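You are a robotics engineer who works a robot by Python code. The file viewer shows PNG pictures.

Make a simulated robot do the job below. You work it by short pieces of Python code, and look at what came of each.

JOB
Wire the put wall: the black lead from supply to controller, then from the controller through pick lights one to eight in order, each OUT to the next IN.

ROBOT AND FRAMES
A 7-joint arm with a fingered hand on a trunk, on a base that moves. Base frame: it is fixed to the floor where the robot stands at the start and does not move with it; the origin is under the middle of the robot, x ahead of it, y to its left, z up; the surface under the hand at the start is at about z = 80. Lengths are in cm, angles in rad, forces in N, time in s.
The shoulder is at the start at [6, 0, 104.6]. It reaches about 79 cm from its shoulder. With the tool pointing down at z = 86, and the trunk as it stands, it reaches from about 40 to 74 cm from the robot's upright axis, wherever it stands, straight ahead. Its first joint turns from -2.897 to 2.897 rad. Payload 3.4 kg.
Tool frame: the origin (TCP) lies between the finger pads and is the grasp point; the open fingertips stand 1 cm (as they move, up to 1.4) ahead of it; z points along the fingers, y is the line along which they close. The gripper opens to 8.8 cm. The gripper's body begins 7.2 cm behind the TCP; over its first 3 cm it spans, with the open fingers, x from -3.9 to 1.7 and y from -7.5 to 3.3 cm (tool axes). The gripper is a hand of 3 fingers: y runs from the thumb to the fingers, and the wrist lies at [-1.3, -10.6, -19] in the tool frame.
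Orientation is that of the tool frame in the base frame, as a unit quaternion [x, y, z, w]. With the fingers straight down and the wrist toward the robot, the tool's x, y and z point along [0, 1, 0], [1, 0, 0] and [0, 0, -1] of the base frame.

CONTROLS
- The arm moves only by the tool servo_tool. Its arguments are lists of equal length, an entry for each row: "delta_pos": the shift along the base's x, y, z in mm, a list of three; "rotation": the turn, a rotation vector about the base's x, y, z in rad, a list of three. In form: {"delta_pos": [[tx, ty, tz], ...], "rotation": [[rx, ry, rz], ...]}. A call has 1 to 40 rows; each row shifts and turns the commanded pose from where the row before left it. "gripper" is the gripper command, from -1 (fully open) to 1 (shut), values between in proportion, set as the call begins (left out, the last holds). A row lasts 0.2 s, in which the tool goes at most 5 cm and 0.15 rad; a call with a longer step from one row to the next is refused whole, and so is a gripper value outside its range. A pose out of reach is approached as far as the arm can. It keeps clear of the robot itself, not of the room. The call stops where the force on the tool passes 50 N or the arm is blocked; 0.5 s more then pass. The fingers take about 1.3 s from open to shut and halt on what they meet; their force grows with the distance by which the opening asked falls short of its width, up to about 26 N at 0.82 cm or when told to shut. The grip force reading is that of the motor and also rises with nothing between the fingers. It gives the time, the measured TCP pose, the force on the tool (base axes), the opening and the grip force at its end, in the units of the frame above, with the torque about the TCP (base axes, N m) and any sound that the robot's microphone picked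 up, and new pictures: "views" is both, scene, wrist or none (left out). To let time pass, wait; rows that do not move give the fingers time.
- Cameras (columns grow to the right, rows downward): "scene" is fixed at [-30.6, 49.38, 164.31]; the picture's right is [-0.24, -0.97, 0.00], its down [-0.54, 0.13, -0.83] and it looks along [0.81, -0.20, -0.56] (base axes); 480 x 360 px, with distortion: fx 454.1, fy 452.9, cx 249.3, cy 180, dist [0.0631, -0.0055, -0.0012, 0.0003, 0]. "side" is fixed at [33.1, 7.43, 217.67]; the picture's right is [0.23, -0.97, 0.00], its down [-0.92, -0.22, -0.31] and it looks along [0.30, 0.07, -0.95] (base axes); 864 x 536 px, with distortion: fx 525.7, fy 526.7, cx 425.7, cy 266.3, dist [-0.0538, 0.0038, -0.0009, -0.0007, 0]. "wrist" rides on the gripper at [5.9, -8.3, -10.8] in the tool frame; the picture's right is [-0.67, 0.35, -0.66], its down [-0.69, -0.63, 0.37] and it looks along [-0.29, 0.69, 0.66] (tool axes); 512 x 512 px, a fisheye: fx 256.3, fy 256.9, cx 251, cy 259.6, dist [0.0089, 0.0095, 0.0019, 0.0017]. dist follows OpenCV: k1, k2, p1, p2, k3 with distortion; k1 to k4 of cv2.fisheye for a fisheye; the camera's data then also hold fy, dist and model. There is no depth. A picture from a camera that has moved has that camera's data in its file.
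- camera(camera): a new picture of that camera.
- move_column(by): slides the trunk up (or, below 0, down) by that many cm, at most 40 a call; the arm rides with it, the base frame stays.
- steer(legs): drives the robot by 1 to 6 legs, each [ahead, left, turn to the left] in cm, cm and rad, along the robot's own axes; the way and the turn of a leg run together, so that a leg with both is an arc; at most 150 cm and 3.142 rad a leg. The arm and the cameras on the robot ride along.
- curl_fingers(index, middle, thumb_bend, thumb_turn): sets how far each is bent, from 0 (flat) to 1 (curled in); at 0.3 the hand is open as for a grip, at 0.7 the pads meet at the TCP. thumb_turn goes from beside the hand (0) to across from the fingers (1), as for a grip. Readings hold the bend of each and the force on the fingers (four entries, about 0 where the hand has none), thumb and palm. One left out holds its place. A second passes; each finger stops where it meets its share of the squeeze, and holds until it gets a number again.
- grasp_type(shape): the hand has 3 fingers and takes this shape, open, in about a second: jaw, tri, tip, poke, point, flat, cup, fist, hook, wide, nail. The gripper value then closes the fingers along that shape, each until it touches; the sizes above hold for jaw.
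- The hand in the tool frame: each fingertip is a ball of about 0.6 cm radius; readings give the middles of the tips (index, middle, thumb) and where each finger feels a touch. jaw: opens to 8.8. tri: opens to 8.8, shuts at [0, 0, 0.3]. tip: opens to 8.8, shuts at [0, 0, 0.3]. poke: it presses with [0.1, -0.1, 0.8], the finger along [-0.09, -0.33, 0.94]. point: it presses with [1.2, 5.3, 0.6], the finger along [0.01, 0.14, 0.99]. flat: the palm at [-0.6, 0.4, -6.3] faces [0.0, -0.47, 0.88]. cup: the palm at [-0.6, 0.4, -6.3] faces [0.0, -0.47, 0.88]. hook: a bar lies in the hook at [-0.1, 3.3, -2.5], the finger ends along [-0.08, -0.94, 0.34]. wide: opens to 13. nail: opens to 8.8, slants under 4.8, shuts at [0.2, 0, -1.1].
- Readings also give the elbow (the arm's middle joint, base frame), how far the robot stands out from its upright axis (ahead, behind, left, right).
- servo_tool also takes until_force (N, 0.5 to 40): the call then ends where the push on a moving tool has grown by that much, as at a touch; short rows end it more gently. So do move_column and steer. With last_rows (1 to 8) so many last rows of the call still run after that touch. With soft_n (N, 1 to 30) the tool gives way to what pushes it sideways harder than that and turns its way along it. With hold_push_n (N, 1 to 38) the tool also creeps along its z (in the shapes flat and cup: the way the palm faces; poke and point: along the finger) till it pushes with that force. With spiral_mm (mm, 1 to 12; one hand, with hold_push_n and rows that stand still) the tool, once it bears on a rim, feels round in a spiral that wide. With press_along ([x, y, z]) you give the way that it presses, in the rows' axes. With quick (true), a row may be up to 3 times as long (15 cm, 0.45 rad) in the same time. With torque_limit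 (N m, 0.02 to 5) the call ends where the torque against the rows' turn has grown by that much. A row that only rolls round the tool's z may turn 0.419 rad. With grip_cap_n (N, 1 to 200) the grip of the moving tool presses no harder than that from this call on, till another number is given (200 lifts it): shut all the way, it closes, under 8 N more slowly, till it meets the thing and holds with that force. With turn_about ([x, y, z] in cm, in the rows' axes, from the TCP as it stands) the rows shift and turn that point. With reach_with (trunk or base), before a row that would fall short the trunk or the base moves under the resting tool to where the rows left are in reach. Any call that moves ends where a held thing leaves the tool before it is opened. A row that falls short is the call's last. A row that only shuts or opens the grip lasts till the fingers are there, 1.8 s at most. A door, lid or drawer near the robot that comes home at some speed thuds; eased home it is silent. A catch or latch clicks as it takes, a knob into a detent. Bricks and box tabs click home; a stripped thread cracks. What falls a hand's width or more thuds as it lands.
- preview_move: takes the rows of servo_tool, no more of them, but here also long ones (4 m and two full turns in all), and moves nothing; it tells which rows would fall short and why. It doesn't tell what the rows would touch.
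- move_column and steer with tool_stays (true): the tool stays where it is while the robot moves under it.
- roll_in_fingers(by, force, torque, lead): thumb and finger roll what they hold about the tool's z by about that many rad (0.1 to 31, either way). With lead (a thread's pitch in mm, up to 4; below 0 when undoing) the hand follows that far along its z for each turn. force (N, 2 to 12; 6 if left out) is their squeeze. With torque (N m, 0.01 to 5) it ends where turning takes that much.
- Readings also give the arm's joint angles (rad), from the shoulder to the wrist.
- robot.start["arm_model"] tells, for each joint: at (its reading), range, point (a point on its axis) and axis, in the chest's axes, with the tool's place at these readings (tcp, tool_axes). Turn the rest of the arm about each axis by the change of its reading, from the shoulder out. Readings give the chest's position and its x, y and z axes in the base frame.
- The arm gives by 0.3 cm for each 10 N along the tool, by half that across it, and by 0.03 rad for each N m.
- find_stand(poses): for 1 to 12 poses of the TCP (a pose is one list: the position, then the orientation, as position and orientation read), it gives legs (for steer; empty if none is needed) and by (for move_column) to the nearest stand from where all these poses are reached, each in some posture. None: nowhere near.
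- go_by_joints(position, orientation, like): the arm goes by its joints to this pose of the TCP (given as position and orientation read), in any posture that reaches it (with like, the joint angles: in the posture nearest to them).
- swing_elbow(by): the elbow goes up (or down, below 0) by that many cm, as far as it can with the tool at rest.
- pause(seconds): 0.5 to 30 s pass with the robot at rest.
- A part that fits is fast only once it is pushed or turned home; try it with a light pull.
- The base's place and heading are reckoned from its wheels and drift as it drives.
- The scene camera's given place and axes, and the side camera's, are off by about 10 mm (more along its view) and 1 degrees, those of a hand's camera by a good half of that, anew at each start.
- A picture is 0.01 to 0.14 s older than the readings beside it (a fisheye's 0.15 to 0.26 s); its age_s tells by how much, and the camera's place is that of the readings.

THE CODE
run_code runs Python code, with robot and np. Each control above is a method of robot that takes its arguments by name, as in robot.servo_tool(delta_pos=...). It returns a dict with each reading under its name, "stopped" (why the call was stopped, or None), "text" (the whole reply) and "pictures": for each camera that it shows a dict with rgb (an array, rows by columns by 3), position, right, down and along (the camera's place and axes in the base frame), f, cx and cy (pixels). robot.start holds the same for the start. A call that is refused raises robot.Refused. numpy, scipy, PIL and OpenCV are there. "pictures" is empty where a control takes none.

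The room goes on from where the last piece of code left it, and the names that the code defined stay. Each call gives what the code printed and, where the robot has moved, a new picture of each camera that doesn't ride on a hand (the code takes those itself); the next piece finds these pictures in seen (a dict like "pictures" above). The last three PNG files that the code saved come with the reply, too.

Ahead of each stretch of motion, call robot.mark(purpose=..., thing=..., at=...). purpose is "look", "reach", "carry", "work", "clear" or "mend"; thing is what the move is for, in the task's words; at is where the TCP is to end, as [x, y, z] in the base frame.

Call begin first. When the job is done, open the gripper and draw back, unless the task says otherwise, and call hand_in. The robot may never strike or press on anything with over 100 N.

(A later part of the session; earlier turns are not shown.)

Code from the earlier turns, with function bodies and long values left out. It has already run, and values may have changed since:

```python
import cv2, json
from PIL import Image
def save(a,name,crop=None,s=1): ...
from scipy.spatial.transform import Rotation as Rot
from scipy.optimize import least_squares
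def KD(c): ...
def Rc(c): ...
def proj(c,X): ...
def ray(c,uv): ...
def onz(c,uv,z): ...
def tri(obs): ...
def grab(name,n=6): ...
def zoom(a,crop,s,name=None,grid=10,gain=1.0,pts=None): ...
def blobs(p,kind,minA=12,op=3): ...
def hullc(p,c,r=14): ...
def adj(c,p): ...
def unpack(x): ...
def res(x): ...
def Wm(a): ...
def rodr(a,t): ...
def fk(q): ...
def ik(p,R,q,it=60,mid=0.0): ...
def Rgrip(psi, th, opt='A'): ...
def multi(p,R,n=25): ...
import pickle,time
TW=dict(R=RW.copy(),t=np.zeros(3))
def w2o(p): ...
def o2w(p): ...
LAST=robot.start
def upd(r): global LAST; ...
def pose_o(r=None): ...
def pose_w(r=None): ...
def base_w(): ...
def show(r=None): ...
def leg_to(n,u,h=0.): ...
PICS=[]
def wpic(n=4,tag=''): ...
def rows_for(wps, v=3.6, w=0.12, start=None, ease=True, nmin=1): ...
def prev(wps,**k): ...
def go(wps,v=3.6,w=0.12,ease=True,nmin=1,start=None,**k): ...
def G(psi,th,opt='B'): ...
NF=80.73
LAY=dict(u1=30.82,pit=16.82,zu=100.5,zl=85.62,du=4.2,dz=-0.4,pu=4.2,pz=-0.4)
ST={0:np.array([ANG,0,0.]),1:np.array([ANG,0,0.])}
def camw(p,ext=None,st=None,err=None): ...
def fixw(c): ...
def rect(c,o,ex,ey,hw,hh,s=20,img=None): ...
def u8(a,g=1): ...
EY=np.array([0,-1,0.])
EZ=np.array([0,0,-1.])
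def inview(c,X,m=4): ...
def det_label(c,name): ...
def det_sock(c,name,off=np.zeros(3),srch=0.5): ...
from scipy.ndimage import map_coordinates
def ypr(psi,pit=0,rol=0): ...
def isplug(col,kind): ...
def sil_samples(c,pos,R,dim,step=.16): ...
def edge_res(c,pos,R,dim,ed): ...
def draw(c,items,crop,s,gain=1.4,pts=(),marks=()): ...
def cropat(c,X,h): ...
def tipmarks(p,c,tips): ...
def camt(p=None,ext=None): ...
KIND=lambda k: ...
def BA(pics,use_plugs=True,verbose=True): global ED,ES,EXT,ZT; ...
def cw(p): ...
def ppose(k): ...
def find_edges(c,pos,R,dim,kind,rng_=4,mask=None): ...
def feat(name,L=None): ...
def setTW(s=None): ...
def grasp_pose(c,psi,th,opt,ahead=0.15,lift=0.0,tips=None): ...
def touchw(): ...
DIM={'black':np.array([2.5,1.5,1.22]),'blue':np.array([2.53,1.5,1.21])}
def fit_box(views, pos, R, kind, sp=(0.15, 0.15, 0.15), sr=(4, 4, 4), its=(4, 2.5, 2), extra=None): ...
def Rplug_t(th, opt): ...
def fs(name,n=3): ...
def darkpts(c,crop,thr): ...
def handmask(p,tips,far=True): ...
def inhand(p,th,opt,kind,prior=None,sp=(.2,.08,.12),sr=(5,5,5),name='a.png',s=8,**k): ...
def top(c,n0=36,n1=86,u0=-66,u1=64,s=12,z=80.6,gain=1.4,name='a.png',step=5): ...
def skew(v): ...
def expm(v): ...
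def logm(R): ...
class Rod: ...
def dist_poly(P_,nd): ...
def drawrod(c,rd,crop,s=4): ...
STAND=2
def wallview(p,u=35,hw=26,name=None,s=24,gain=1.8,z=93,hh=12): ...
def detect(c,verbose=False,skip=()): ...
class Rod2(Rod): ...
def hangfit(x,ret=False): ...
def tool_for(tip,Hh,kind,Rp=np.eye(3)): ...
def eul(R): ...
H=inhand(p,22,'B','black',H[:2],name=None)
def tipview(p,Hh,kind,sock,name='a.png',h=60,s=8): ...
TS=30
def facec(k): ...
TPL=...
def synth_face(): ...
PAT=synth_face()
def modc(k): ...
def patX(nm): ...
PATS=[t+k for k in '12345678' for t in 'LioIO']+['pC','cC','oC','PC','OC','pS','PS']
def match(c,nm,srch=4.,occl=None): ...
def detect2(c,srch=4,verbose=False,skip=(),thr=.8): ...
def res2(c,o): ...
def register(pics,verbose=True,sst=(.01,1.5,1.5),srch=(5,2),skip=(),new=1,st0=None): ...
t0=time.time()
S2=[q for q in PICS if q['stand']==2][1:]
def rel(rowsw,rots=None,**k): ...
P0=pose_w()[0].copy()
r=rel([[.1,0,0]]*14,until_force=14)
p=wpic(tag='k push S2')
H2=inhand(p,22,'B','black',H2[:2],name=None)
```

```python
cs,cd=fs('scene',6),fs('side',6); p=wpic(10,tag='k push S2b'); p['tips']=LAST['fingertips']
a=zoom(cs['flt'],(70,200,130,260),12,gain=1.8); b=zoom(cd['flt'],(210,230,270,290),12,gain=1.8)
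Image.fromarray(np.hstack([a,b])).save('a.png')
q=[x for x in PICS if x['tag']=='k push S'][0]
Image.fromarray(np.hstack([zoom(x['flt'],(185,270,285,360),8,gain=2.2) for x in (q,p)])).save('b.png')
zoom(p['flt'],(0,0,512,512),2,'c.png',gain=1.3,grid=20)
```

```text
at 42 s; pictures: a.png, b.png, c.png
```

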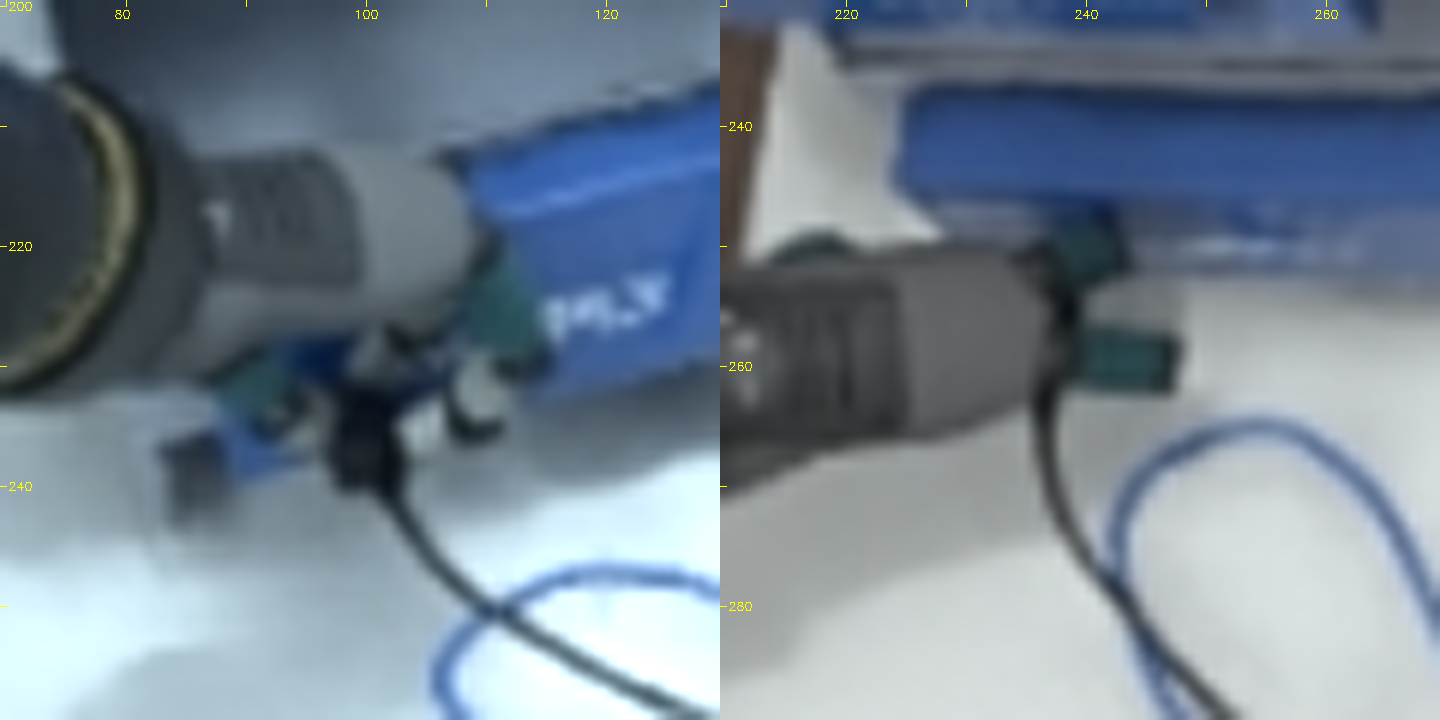

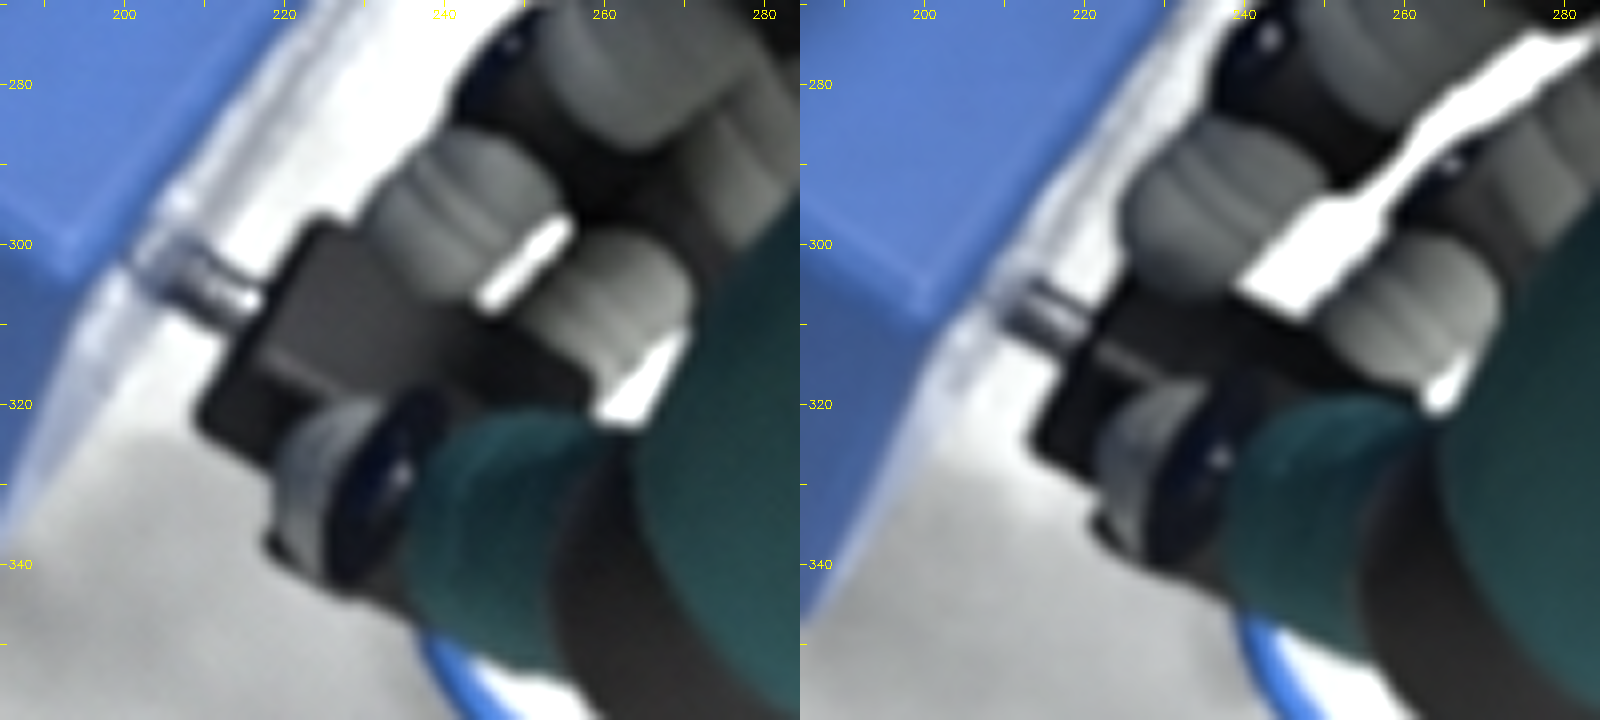

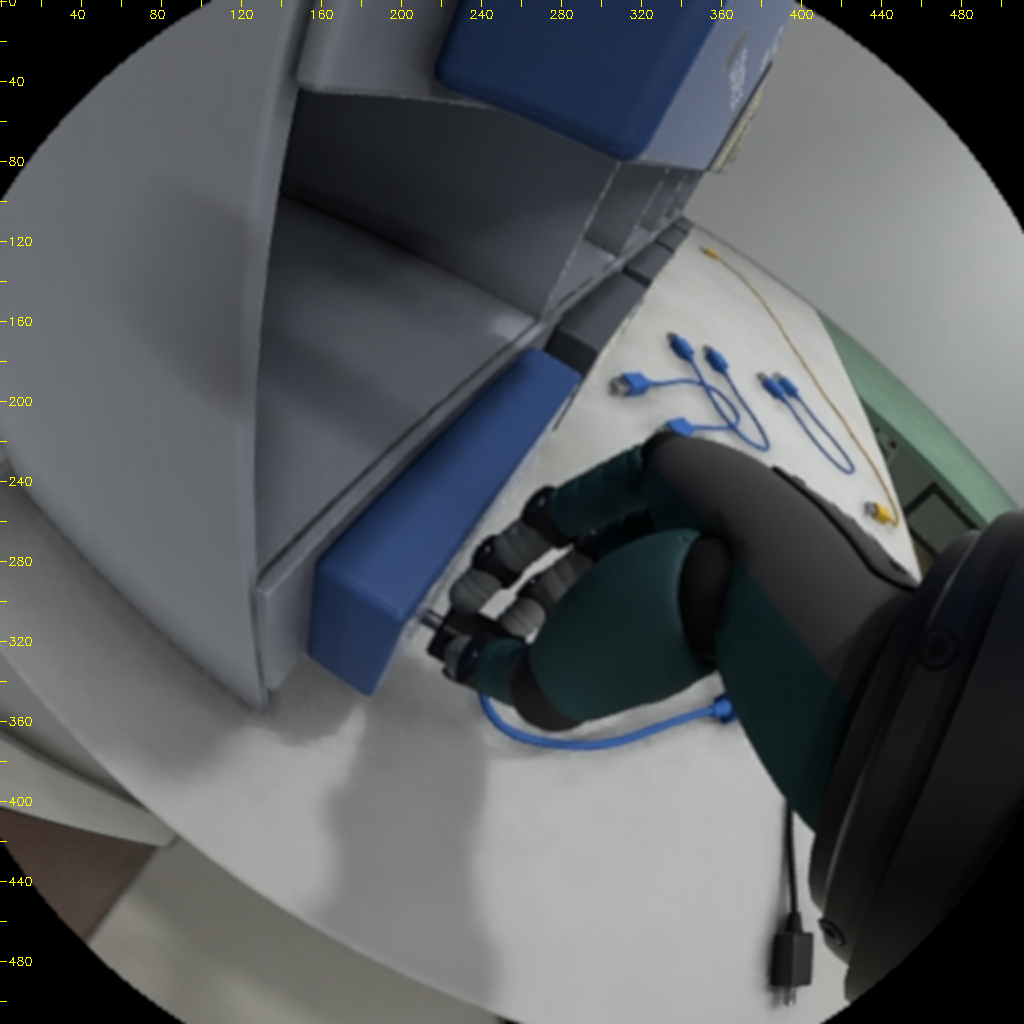

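```python
robot.mark(purpose='mend',thing='black lead plug',at=w2o([73,55,81.6]).tolist())
r=rel([[-.3,0,0],[-.5,0,0],[-.7,0,0]],gripper=1.0,grip_cap_n=10)
print(r['finger forces'],r['fingertips'])
p=wpic(tag='k out'); p['tips']=LAST['fingertips']; register([q for q in PICS if q['stand']==2 and 'push' not in q['tag']][1:]); H2=inhand(p,22,'B','black',H2[:2],sp=(.3,.15,.2),sr=(10,10,10),name=None)
tv=tipview(p,H2,'black','PS',h=48)
```

```text
t 43.5 stop None W [77.94 52.27 85.73] F [3.9 2.4 2.1] open 0.89 10.4 q [ 2.4  -1.26  2.09  1.13  0.33  0.85  1.79] chest 104.57
    {'touch': [[0.21, 0.43, 0.7], [-0.55, 0.86, 1.0], [0.48, -0.42, 0.38]], "joints allow a turn about the tool's z of": [0.524, -2.967]}
[1.8, 4.5, 0.1, 0.0, 7.0, 0.1] [[0.45, 0.34, 0.1], [-0.97, 0.99, 0.41], [0.48, -0.79, 0.15]]
stand 2 [0.201 0.15  0.855] change [-0.001 -0.086  0.03 ] sd [0.002 0.135 0.129] cost 13.1
   k out [ 0.086  0.008 -0.023  0.001  0.     0.002] {'OC': 0.1}
in hand: centre [-0.4   0.27 -0.86] yaw,pitch-up,roll [ 7.3 -8.6 -3.1] tip [ 1.81  0.55 -1.2 ] sd [0.29 0.1  0.16 9.86 8.73 5.52] n 3 rms 0.54
tip - socket [-0.94  0.64 -0.53] plug ypr [10.9 -8.4 -3.2] | tool seen - read [0.03 0.02 0.02]
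at 44 s; pictures: scene, side, a.png
```

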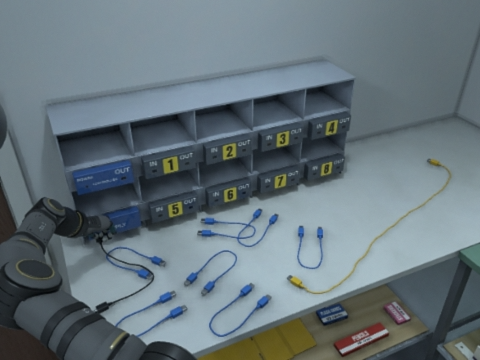

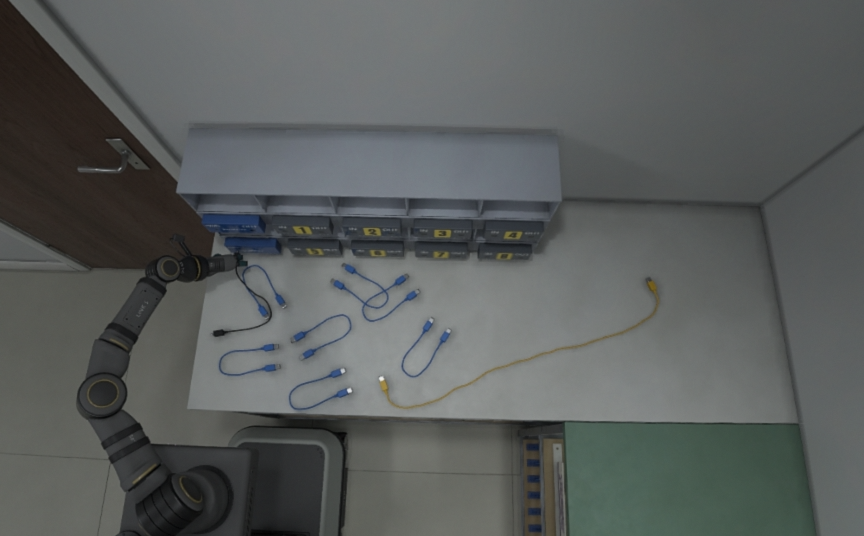

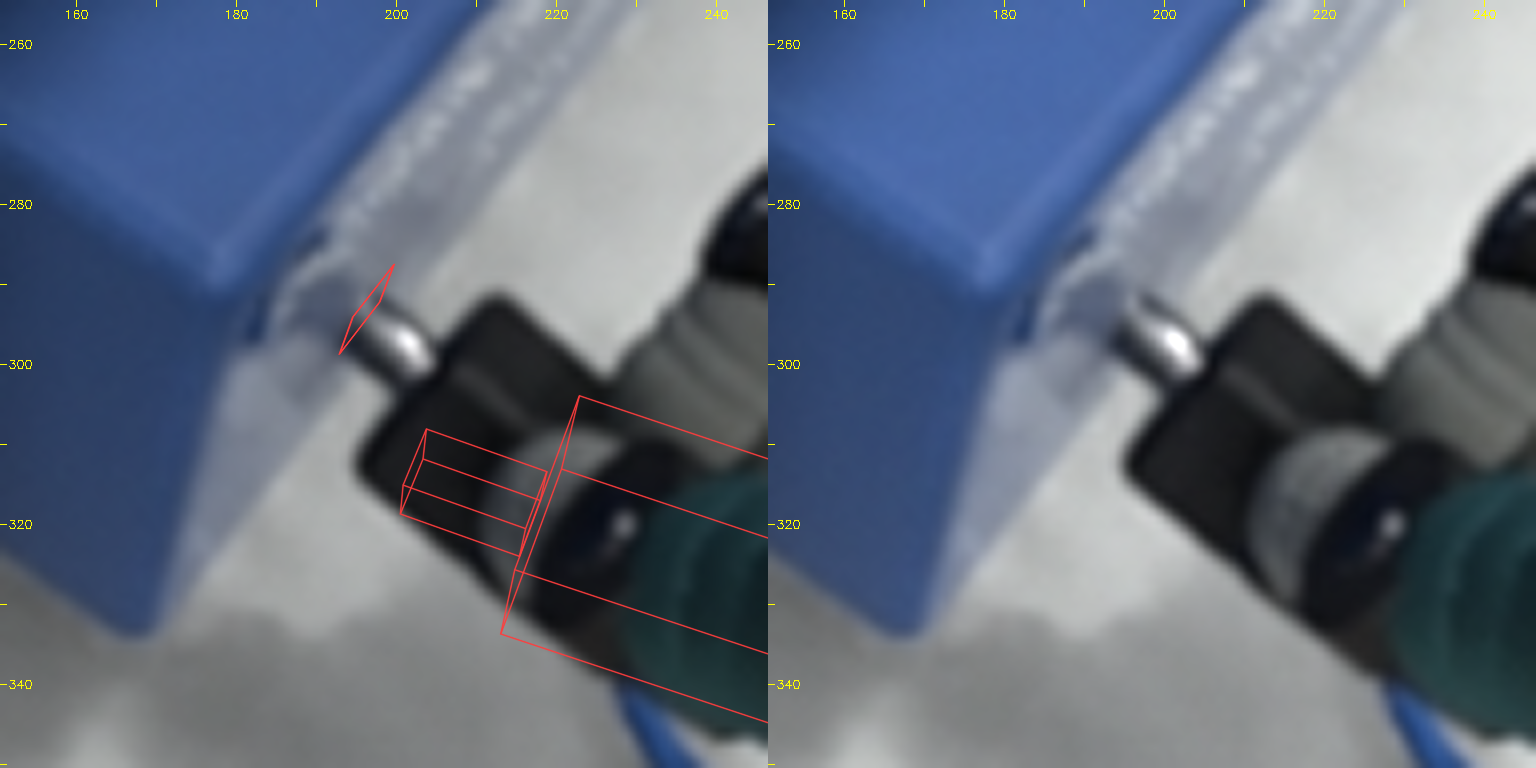

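```python
robot.mark(purpose='mend',thing='black lead plug',at=LAST['position'])
r=rel([[0,0,0]],gripper=0.2,grip_cap_n=200)
print(r['finger forces'],r['fingertips'])
p=wpic(tag='k rel'); p['tips']=LAST['fingertips']; register([q for q in PICS if q['stand']==2 and 'push' not in q['tag']][1:])
c=cw(p); cs,cd=fs('scene',6),fs('side',6)
pc=feat('PS')-[1.95,0,0]
Image.fromarray(np.hstack([draw(c,[(pc,np.eye(3),DIM['black'])],np.array((165,265,265,365)),8,gain=1.8),zoom(p['flt'],(165,265,265,365),8,gain=2.2)])).save('a.png')
a=zoom(cs['flt'],(70,200,130,260),12,gain=1.8); b=zoom(cd['flt'],(210,230,270,290),12,gain=1.8)
Image.fromarray(np.hstack([a,b])).save('b.png')
```

```text
t 46.0 stop None W [78.11 52.37 86.03] F [0.6 0.4 0.5] open 3.51 0.0 q [ 2.4  -1.26  2.09  1.13  0.33  0.85  1.79] chest 104.57
    {'mean force': [0.26, 0.25, 0.08], "joints allow a turn about the tool's z of": [0.524, -2.967]}
[0.0, 0.0, 0.0, 0.0, 0.0, 0.0] [[0.46, 2.27, 0.26], [-0.85, 2.4, 0.37], [-0.03, -2.38, 0.19]]
stand 2 [0.201 0.154 0.855] change [0.    0.005 0.   ] sd [0.002 0.129 0.128] cost 13.2
   k rel [-0.009 -0.003 -0.019  0.     0.    -0.   ] {'OC': 0.1}
at 46 s; pictures: scene, side, a.png, b.png
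```

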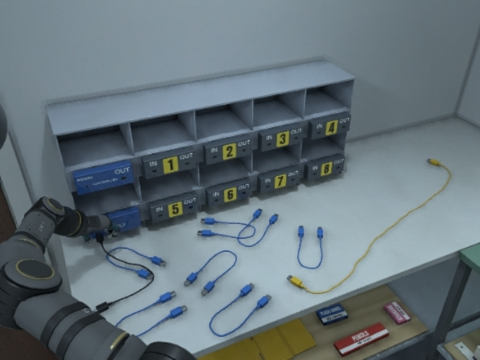

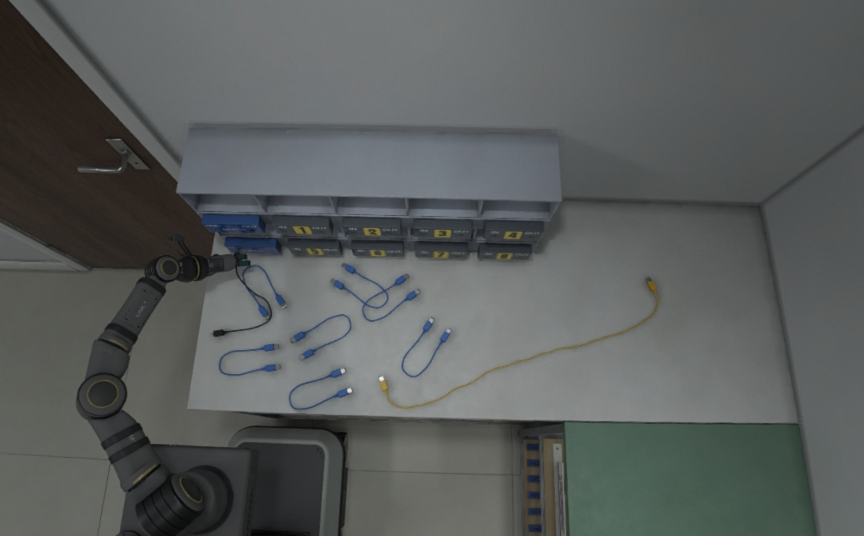

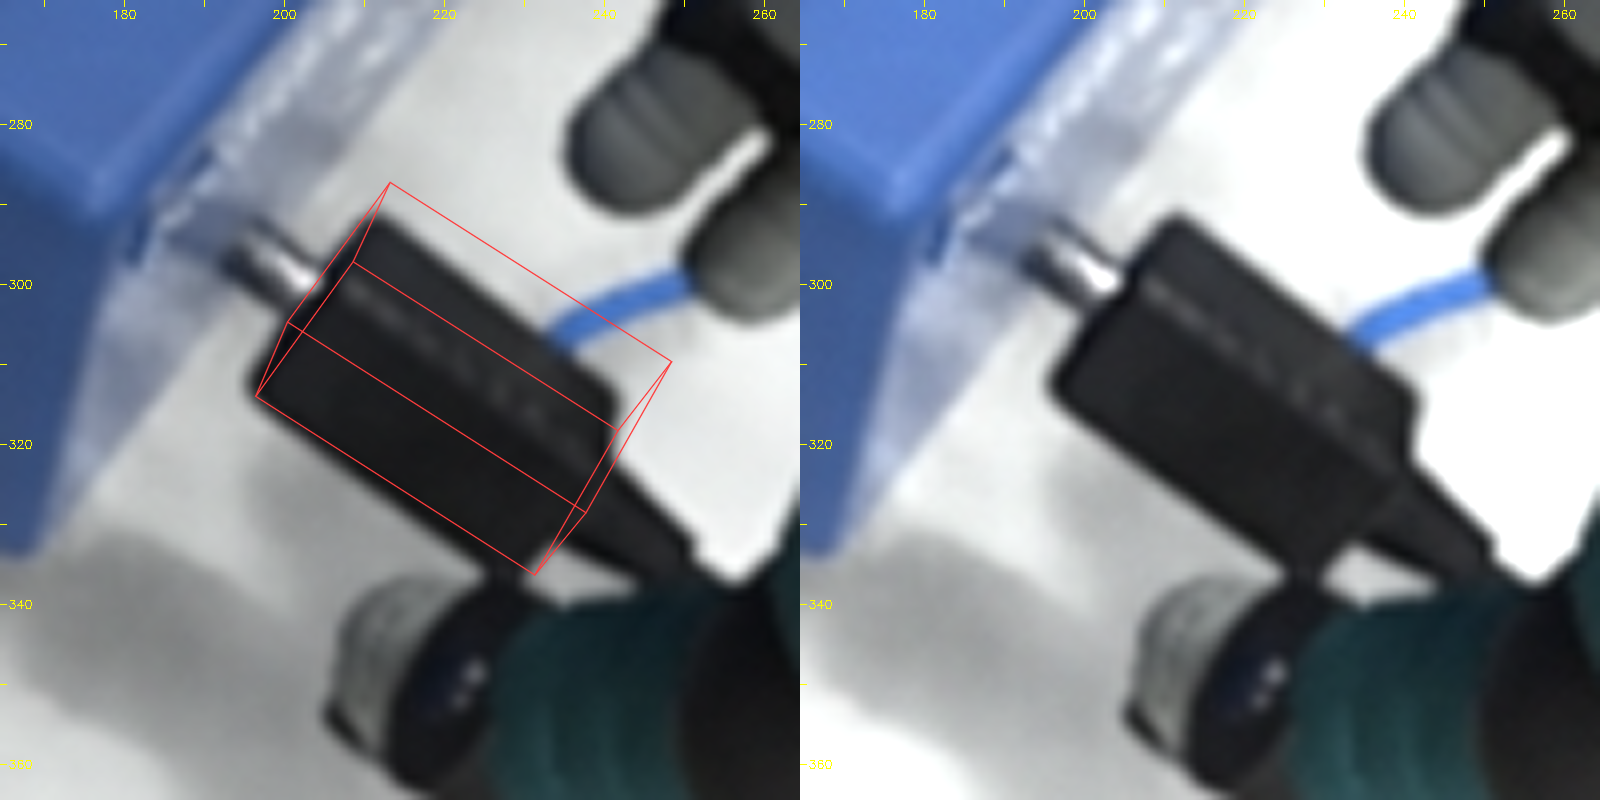

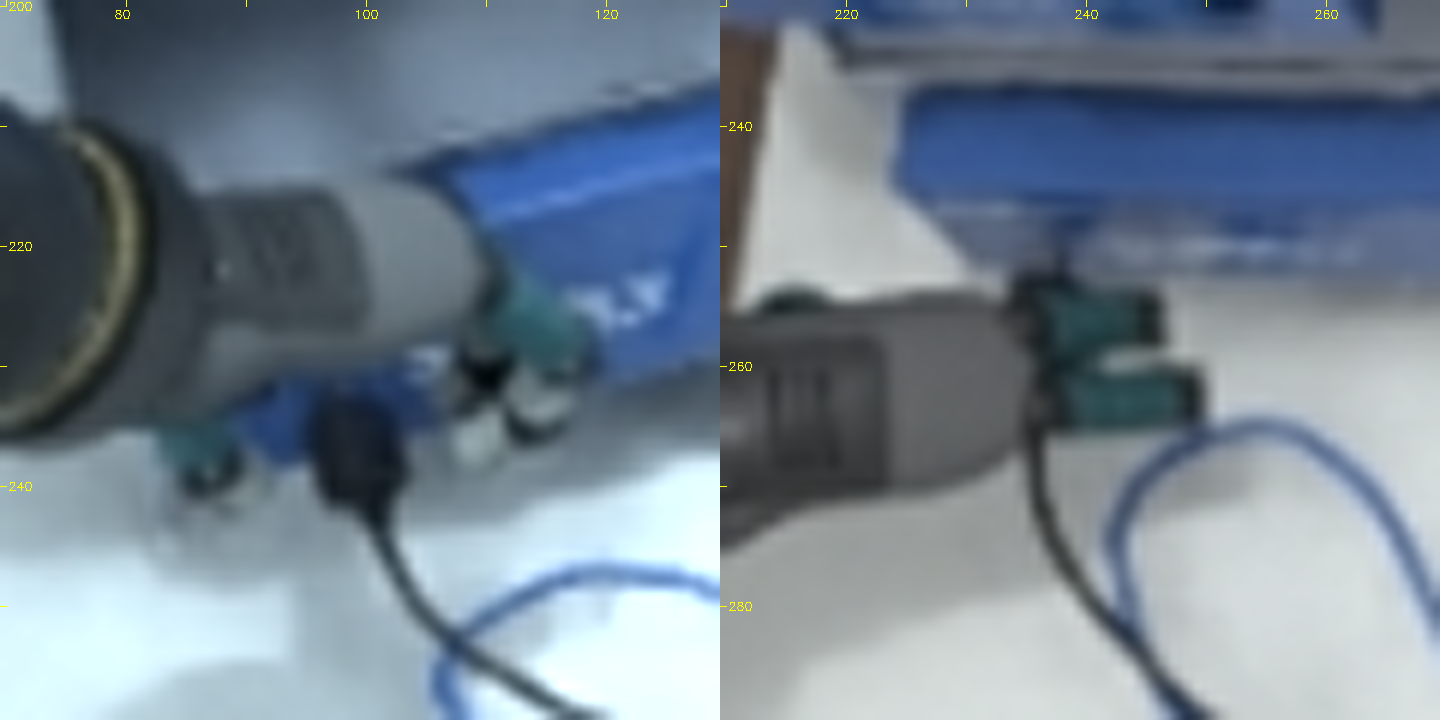

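```python
a,b,eds,x,sd,rms=fit_box([(c,handmask(p,p['tips']))],pc,ypr(0,0,np.radians(55)),'black',sp=(.3,.05,.05),sr=(25,5,5),its=(4,3,2,2))
print(a-feat('PS'),eul(b),sd,rms); KP=(a,b)
Image.fromarray(draw(c,[(a,b,DIM['black'])],np.array((175,270,265,360)),8,gain=1.8,pts=eds[0][1])).save('a.png')
Rg=ypr(0,0,np.radians(eul(b)[2]-90))@G(0,50)
hov=a+Rg@np.array([0,0,-3.6])+[0,0,.5]
prev([(hov,Rg),(a-Rg@np.array([0,0,.3]),None),(a+[1.5,0,0],None)])
go([(pose_w()[0]+[-.8,0,2],None),(hov,Rg)],v=2)
r=upd(robot.grasp_type(shape='tip')); show(); print(r['fingertips'],r['bend'])
p=wpic(tag='tip open'); p['tips']=LAST['fingertips']; register([q for q in PICS if q['stand']==2 and 'push' not in q['tag']][1:])
c=cw(p)
Image.fromarray(draw(c,[(a,b,DIM['black'])],np.array((0,0,512,512)),2.4,gain=1.3,marks=tipmarks(p,c,p['tips']))).save('b.png')
```

```text
[-1.865  0.15  -0.093] [-0.234  6.701 35.779] [0.014 0.049 0.008 1.012 0.77  1.318] 0.6803418481875988
13 rows: would fall short: row 11, 12, 13 (row 11: joint 2, 7 at its end (1 is at the shoulder); short by 0.8 cm and 0.035 rad; another posture of the arm reaches the last pose; with reach_with the robot looks for a place from which the rows are in reach)
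fingertips at the last pose, as now bent (base frame): [[68.9, 67.0, 86.9], [68.3, 65.9, 86.2], [68.0, 69.4, 82.8]]
t 48.9 stop None W [75.91 54.17 86.84] F [-0.4 -0.5  0.7] open 3.53 0.1 q [ 2.23 -1.48  2.38  1.26 -1.13  1.12  3.01] chest 104.8
    {"joints allow a turn about the tool's z of": [0.0, -1.745]}
   err [-0.2  -0.18 -0.01] [ 1.54  0.9  -0.51]
t 49.8 stop None W [75.92 54.16 86.83] F [-0.4  0.2 -0.2] open 7.73 0.1 q [ 2.23 -1.48  2.38  1.26 -1.13  1.12  3.01] chest 104.8
[[0.0, 4.97, 0.17], [-0.62, -0.39, -3.62], [-0.05, -5.02, 0.11]] [0.3, 0.9, 0.36, 0.98]
stand 2 [0.201 0.165 0.842] change [-0.     0.011 -0.013] sd [0.002 0.112 0.106] cost 23.1
   tip open [-0.027  0.033  0.096 -0.     0.003 -0.001] {'L1': 0.4, 'i1': 0.6, 'I1': 0.3, 'L5': 0.3, 'i5': 0.1, 'pC': 0.5, 'cC': 0.4, 'oC': 0.3, 'PC': 0.4, 'OC': 0.3, 'pS': 0.1}
at 50 s; pictures: scene, side, a.png, b.png
```

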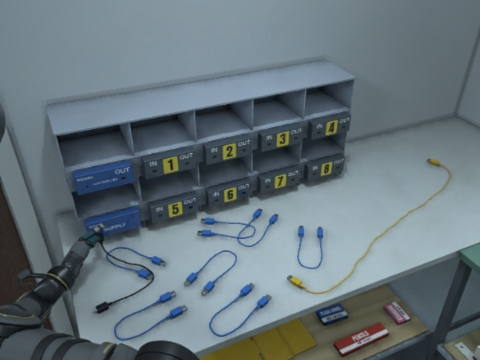

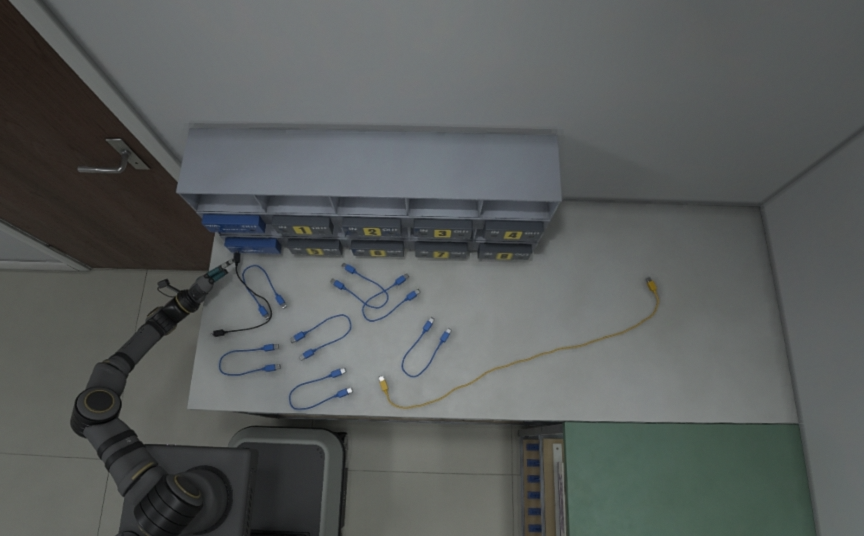

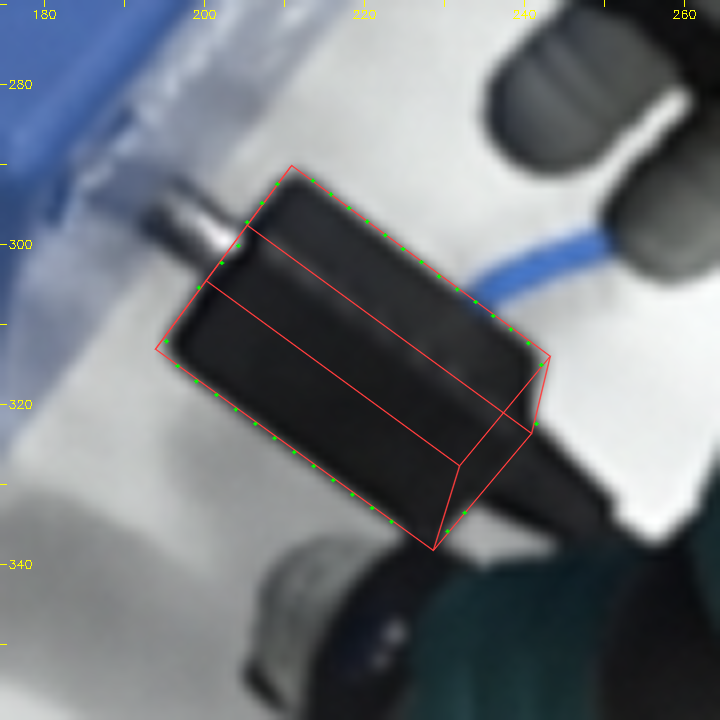

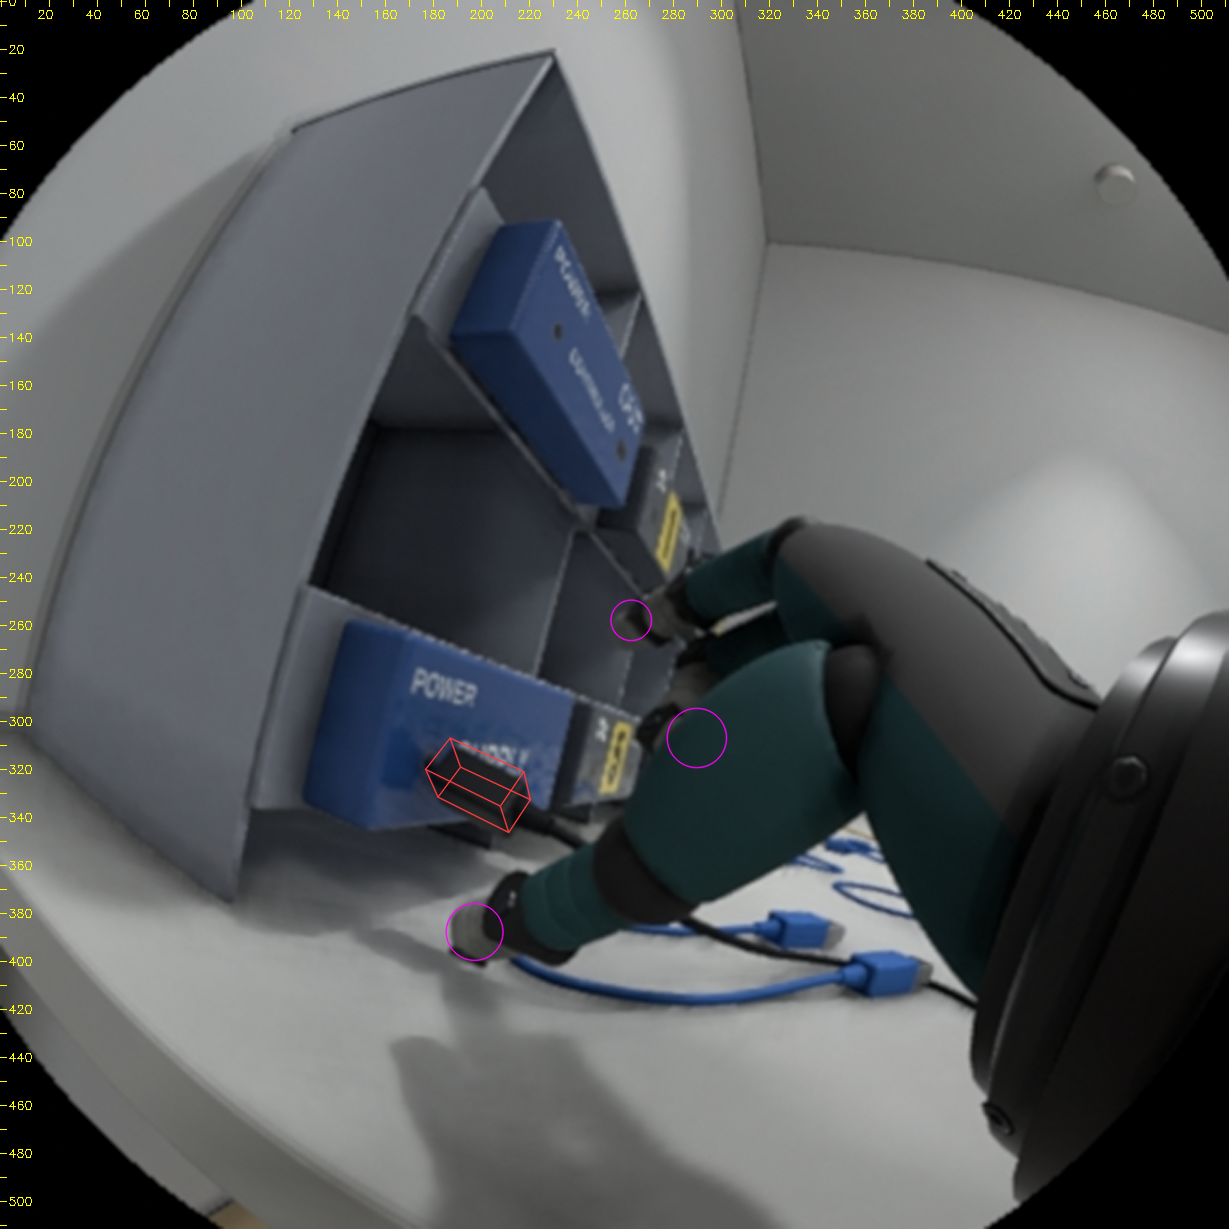

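```python
pr=[q for q in PICS if q['tag']=='k rel'][0]
a,b,eds,x,sd,rms=fit_box([(cw(pr),handmask(pr,pr['tips'])),(cw(p),None)],KP[0],KP[1],'black',sp=(.3,.2,.2),sr=(15,10,10),its=(3,2,2))
print(a-feat('PS'),eul(b),sd,rms); KP=(a,b)
Image.fromarray(np.hstack([draw(cw(p),[(a,b,DIM['black'])],np.array((155,280,245,370)),8,gain=2.5,pts=eds[1][1]),zoom(p['flt'],(155,280,245,370),8,gain=3.2)])).save('a.png')
def okprev(wps,**k):
    r=prev(wps,**k); return r['text'].startswith('every row is in reach')
for th in (42,):
  for roll in (34,20):
    Rg=ypr(0,0,np.radians(roll))@G(0,th)
    gp=a-[.25,0,0]-Rg@np.array([0,0,.35])
    okprev([(gp+Rg@np.array([0,0,-2.5]),Rg),(gp,None),(gp+[1.5,0,0],None)])
```

```text
[-1.892  0.062 -0.283] [ 0.941  8.715 35.074] [0.012 0.016 0.007 0.797 0.587 0.941] 0.5432344332465344
16 rows: every row is in reach
fingertips at the last pose, as now bent (base frame): [[68.9, 64.0, 82.1], [65.2, 66.4, 87.1], [67.2, 72.1, 87.7]]
14 rows: every row is in reach
fingertips at the last pose, as now bent (base frame): [[69.0, 63.5, 83.2], [65.1, 67.0, 87.3], [67.1, 72.7, 86.7]]
at 50 s; pictures: scene, side, a.png
```

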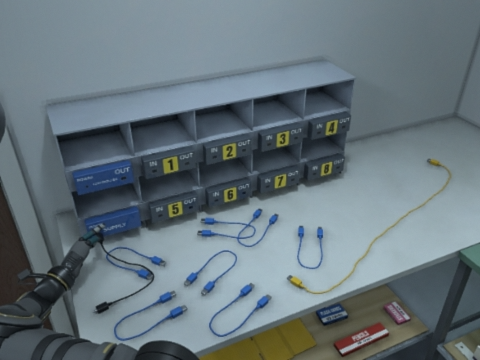

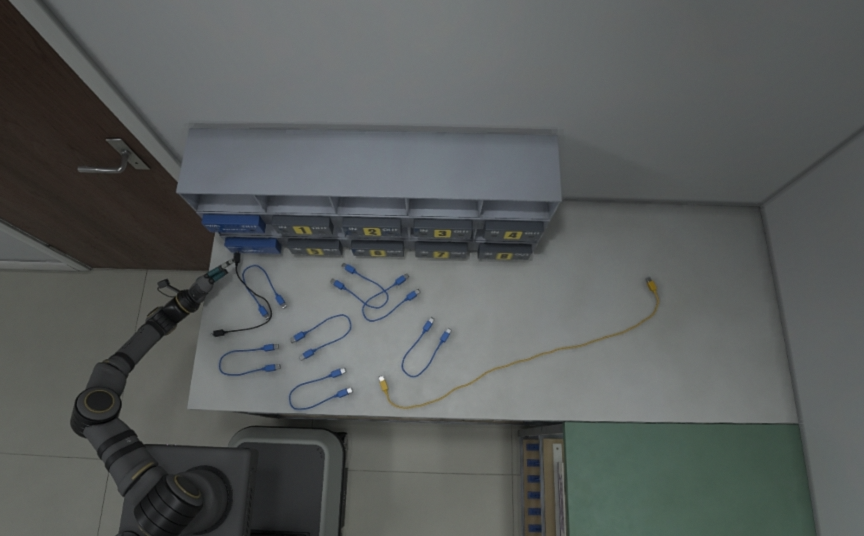

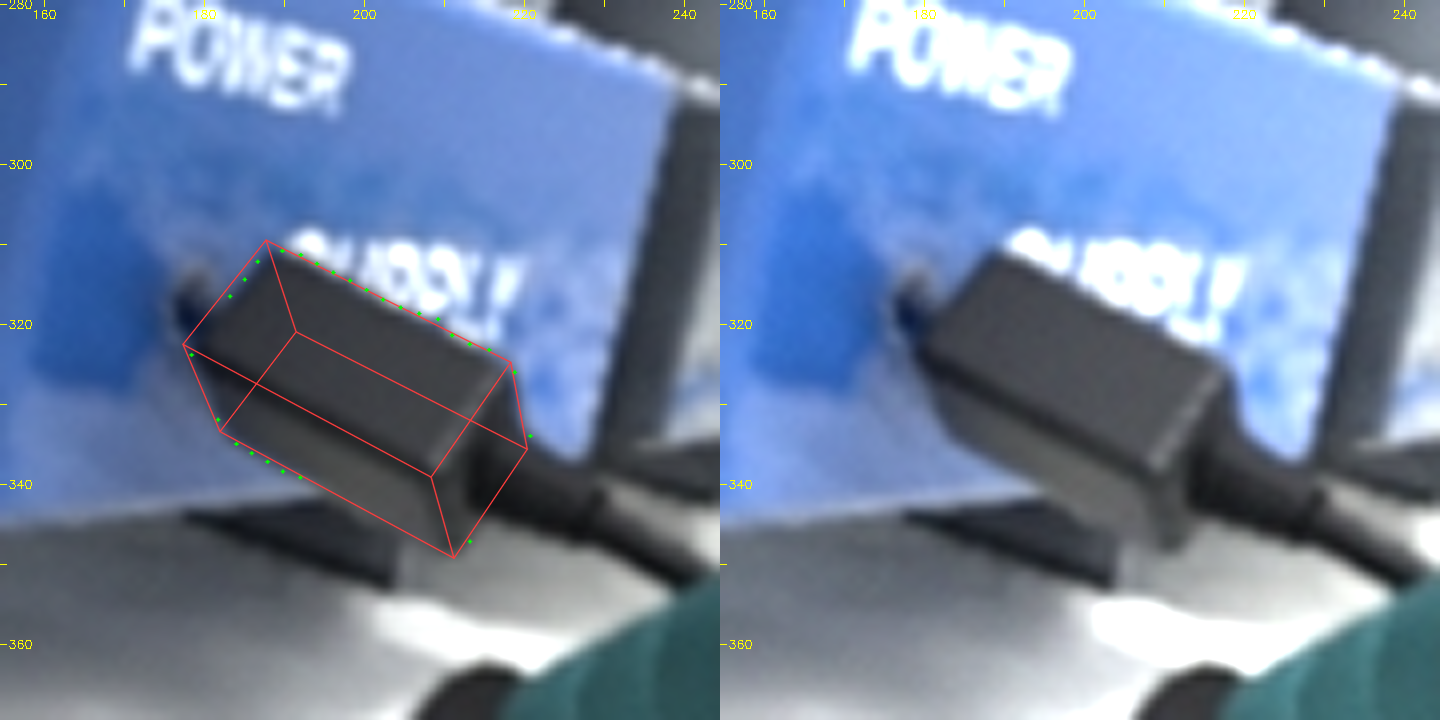

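```python
def go(wps,v=3.6,w=0.12,ease=True,nmin=1,start=None,check=True,**k):
    dp,dr,PP,RR=rows_for(wps,v,w,start,ease,nmin)
    if check:
        i=np.unique(np.linspace(0,len(dp),41).round().astype(int))
        r=robot.preview_move(delta_pos=(np.diff(PP[i],axis=0)@TW['R'].T*10).tolist(),rotation=((RR[i][1:]*RR[i][:-1].inv()).as_rotvec()@TW['R'].T).tolist())
        if not r['text'].startswith('every row is in reach'): raise RuntimeError('not moved: '+r['text'])
    for i in range(0,len(dp),40):
        r=upd(robot.servo_tool(delta_pos=dp[i:i+40],rotation=dr[i:i+40],**k))
        if r['stopped']: break
    show(); p,R=pose_w()
    print('   err',(p-PP[-1]).round(2),np.degrees((Rot.from_matrix(R)*RR[-1].inv()).as_rotvec()).round(2))
    if r['stopped'] and 'until_force' not in k: raise RuntimeError('stopped: '+r['stopped'])
    return r
def look(tag,n=4,reg=True,**k):
    p=wpic(n,tag=tag); p['tips']=LAST['fingertips']; p['err']=np.zeros(6); p['ed']={}
    if reg:
        ps=[q for q in PICS if q['stand']==STAND and q is not p and len(q.get('o2',{}))>=3][-5:]+[p]
        register(ps,**k)
    return p
def tool_seen(p):
    c=cw(p); ct=camt(p); Rt=Rc(c)@Rc(ct).T; return c['position']-Rt@ct['position'],Rt
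def tipmarks(p,c=None,tips=None):
    ct=camt(p); return [(proj(ct,t)[0],ct['f']*.6/np.linalg.norm(np.array(t)-ct['position'])) for t in (tips or p['tips'])]
Rg=ypr(0,0,np.radians(34))@G(0,42)
gp=a-.25*b[:,0]-Rg@np.array([0,0,.35])
go([(gp+Rg@np.array([0,0,-2.8]),Rg),(gp,None)],v=2,gripper=0.1)
print(LAST['fingertips'])
p=look('regrip k'); print(tool_seen(p)[0]-gp)
Image.fromarray(draw(cw(p),[(a,b,DIM['black'])],np.array((160,240,320,400)),6,gain=1.6,marks=tipmarks(p))).save('a.png')
```

```text
t 54.2 stop None W [78.4  52.24 84.93] F [-0.7  0.1  0.1] open 4.0 0.0 q [ 2.65 -0.92  2.52  1.5   0.62  0.34  1.69] chest 104.66
    {"joints allow a turn about the tool's z of": [1.222, -0.175]}
   err [ 0.04  0.01 -0.06] [-0.28  0.29 -0.08]
[[0.07, 2.52, 0.29], [-0.67, -0.39, -3.89], [0.0, -2.61, 0.17]]
stand 2 [0.201 0.199 0.849] change [0.    0.034 0.006] sd [0.002 0.12  0.101] cost 25.4
   regrip k [-0.03  -0.111 -0.056 -0.002 -0.     0.   ] {'L5': 0.2, 'i5': 0.2, 'o5': 0.3, 'I5': 0.4, 'pS': 0.9}
[-0.08  -0.099 -0.111]
at 54 s; pictures: scene, side, a.png
```

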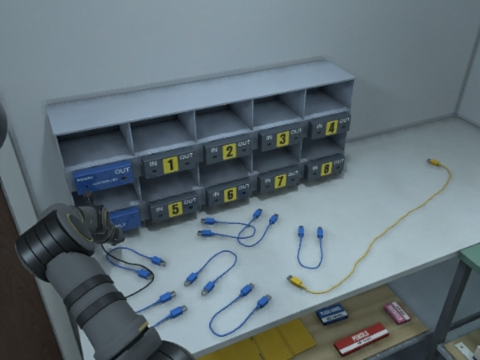

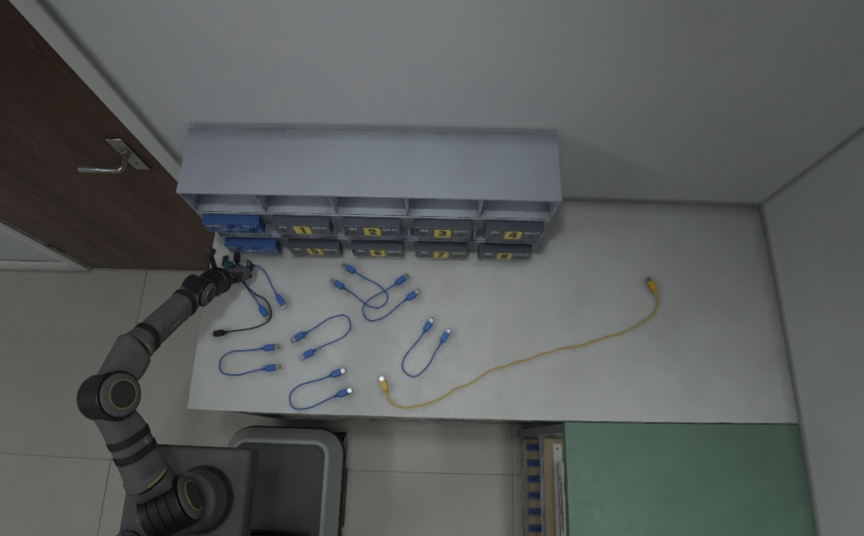

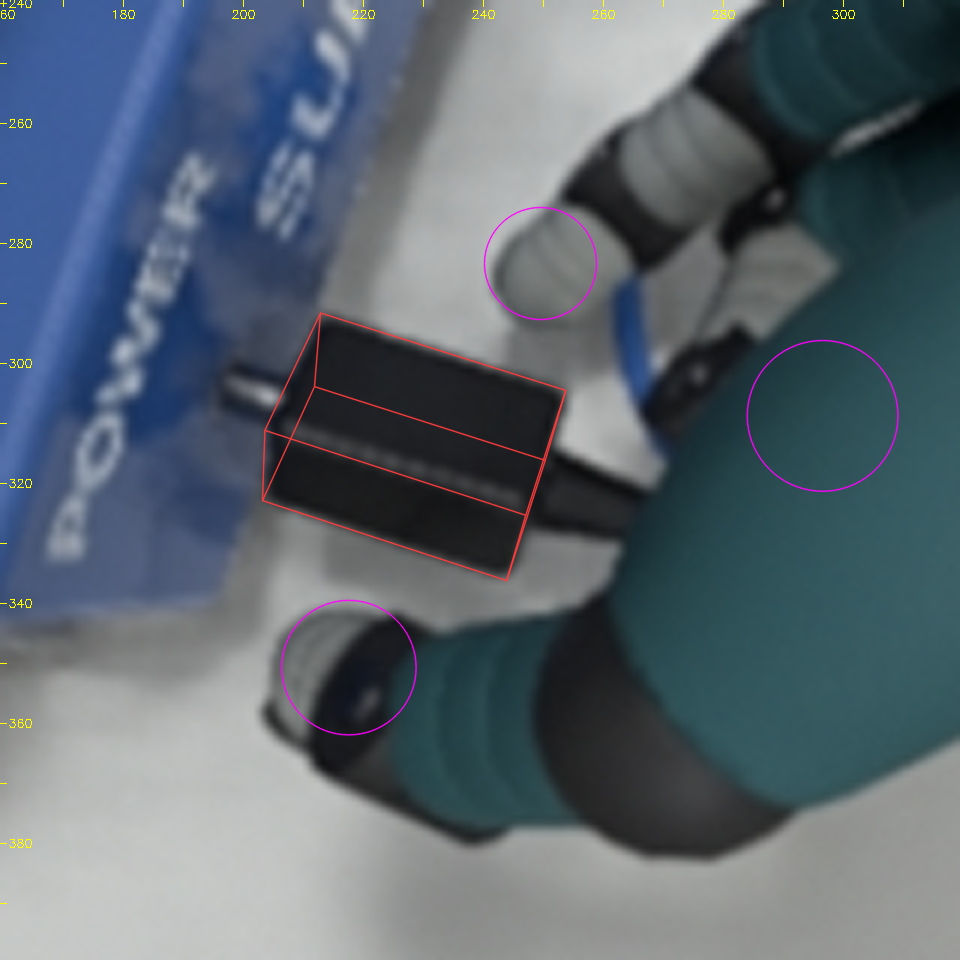

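```python
r=rel([[0,0,0]],gripper=1.0); print(r['fingertips'],r['finger forces'])
p=look('regrip k closed')
def inhand2(p,prior,kind,sp=(.2,.08,.12),sr=(3,10,2),its=(4,2.5,2)):
    ct=camt(p)
    tips=p['tips']; 
    a,b,eds,x,sd,rms=fit_box([(ct,handmask(p,[tips[0],[0,9,-9],tips[2]],False))],prior[0],prior[1],kind,sp,sr,its)
    print('in hand: change',x.round(2),'sd',sd.round(2),'n',len(eds[0][0]),'rms',round(rms,2)); p['edh']=eds[0][1]
    return a,b
pt,Rt=tool_seen(PICS[-2]); H=(Rt.T@(KP[0]-pt),Rt.T@KP[1]); H=inhand2(p,H,'black')
tv=tipview(p,H,'black','PS',h=48)
```

```text
t 56.3 stop None W [78.37 52.18 84.93] F [ 0.5 -0.  -0.8] open 0.74 25.7 q [ 2.65 -0.92  2.52  1.5   0.62  0.34  1.69] chest 104.66
    {'mean force': [-0.08, -0.4, 0.0], 'touch': [[0.07, 0.6, 0.22], None, [0.05, -0.97, 0.25]], "joints allow a turn about the tool's z of": [1.222, -0.175]}
[[0.1, 0.91, 0.42], [-0.71, -0.33, -4.46], [-0.08, -1.3, 0.26]] [25.3, 0.0, 0.0, 0.0, 24.3, 0.1]
stand 2 [0.201 0.195 0.886] change [-0.    -0.004  0.037] sd [0.001 0.105 0.093] cost 29.3
   regrip k closed [-0.029 -0.093 -0.044 -0.001 -0.     0.001] {'L5': 0.3, 'i5': 0.2, 'o5': 0.2, 'I5': 0.5, 'pS': 0.6}
in hand: change [-0.02  0.    0.03  0.77  2.31 -1.22] sd [0.01 0.04 0.06 2.62 1.72 1.1 ] n 22 rms 0.25
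tip - socket [ 0.31  0.07 -0.01] plug ypr [ 1.3  6.1 35.8] | tool seen - read [-0.1  -0.05 -0.04]
at 56 s; pictures: scene, side, a.png
```

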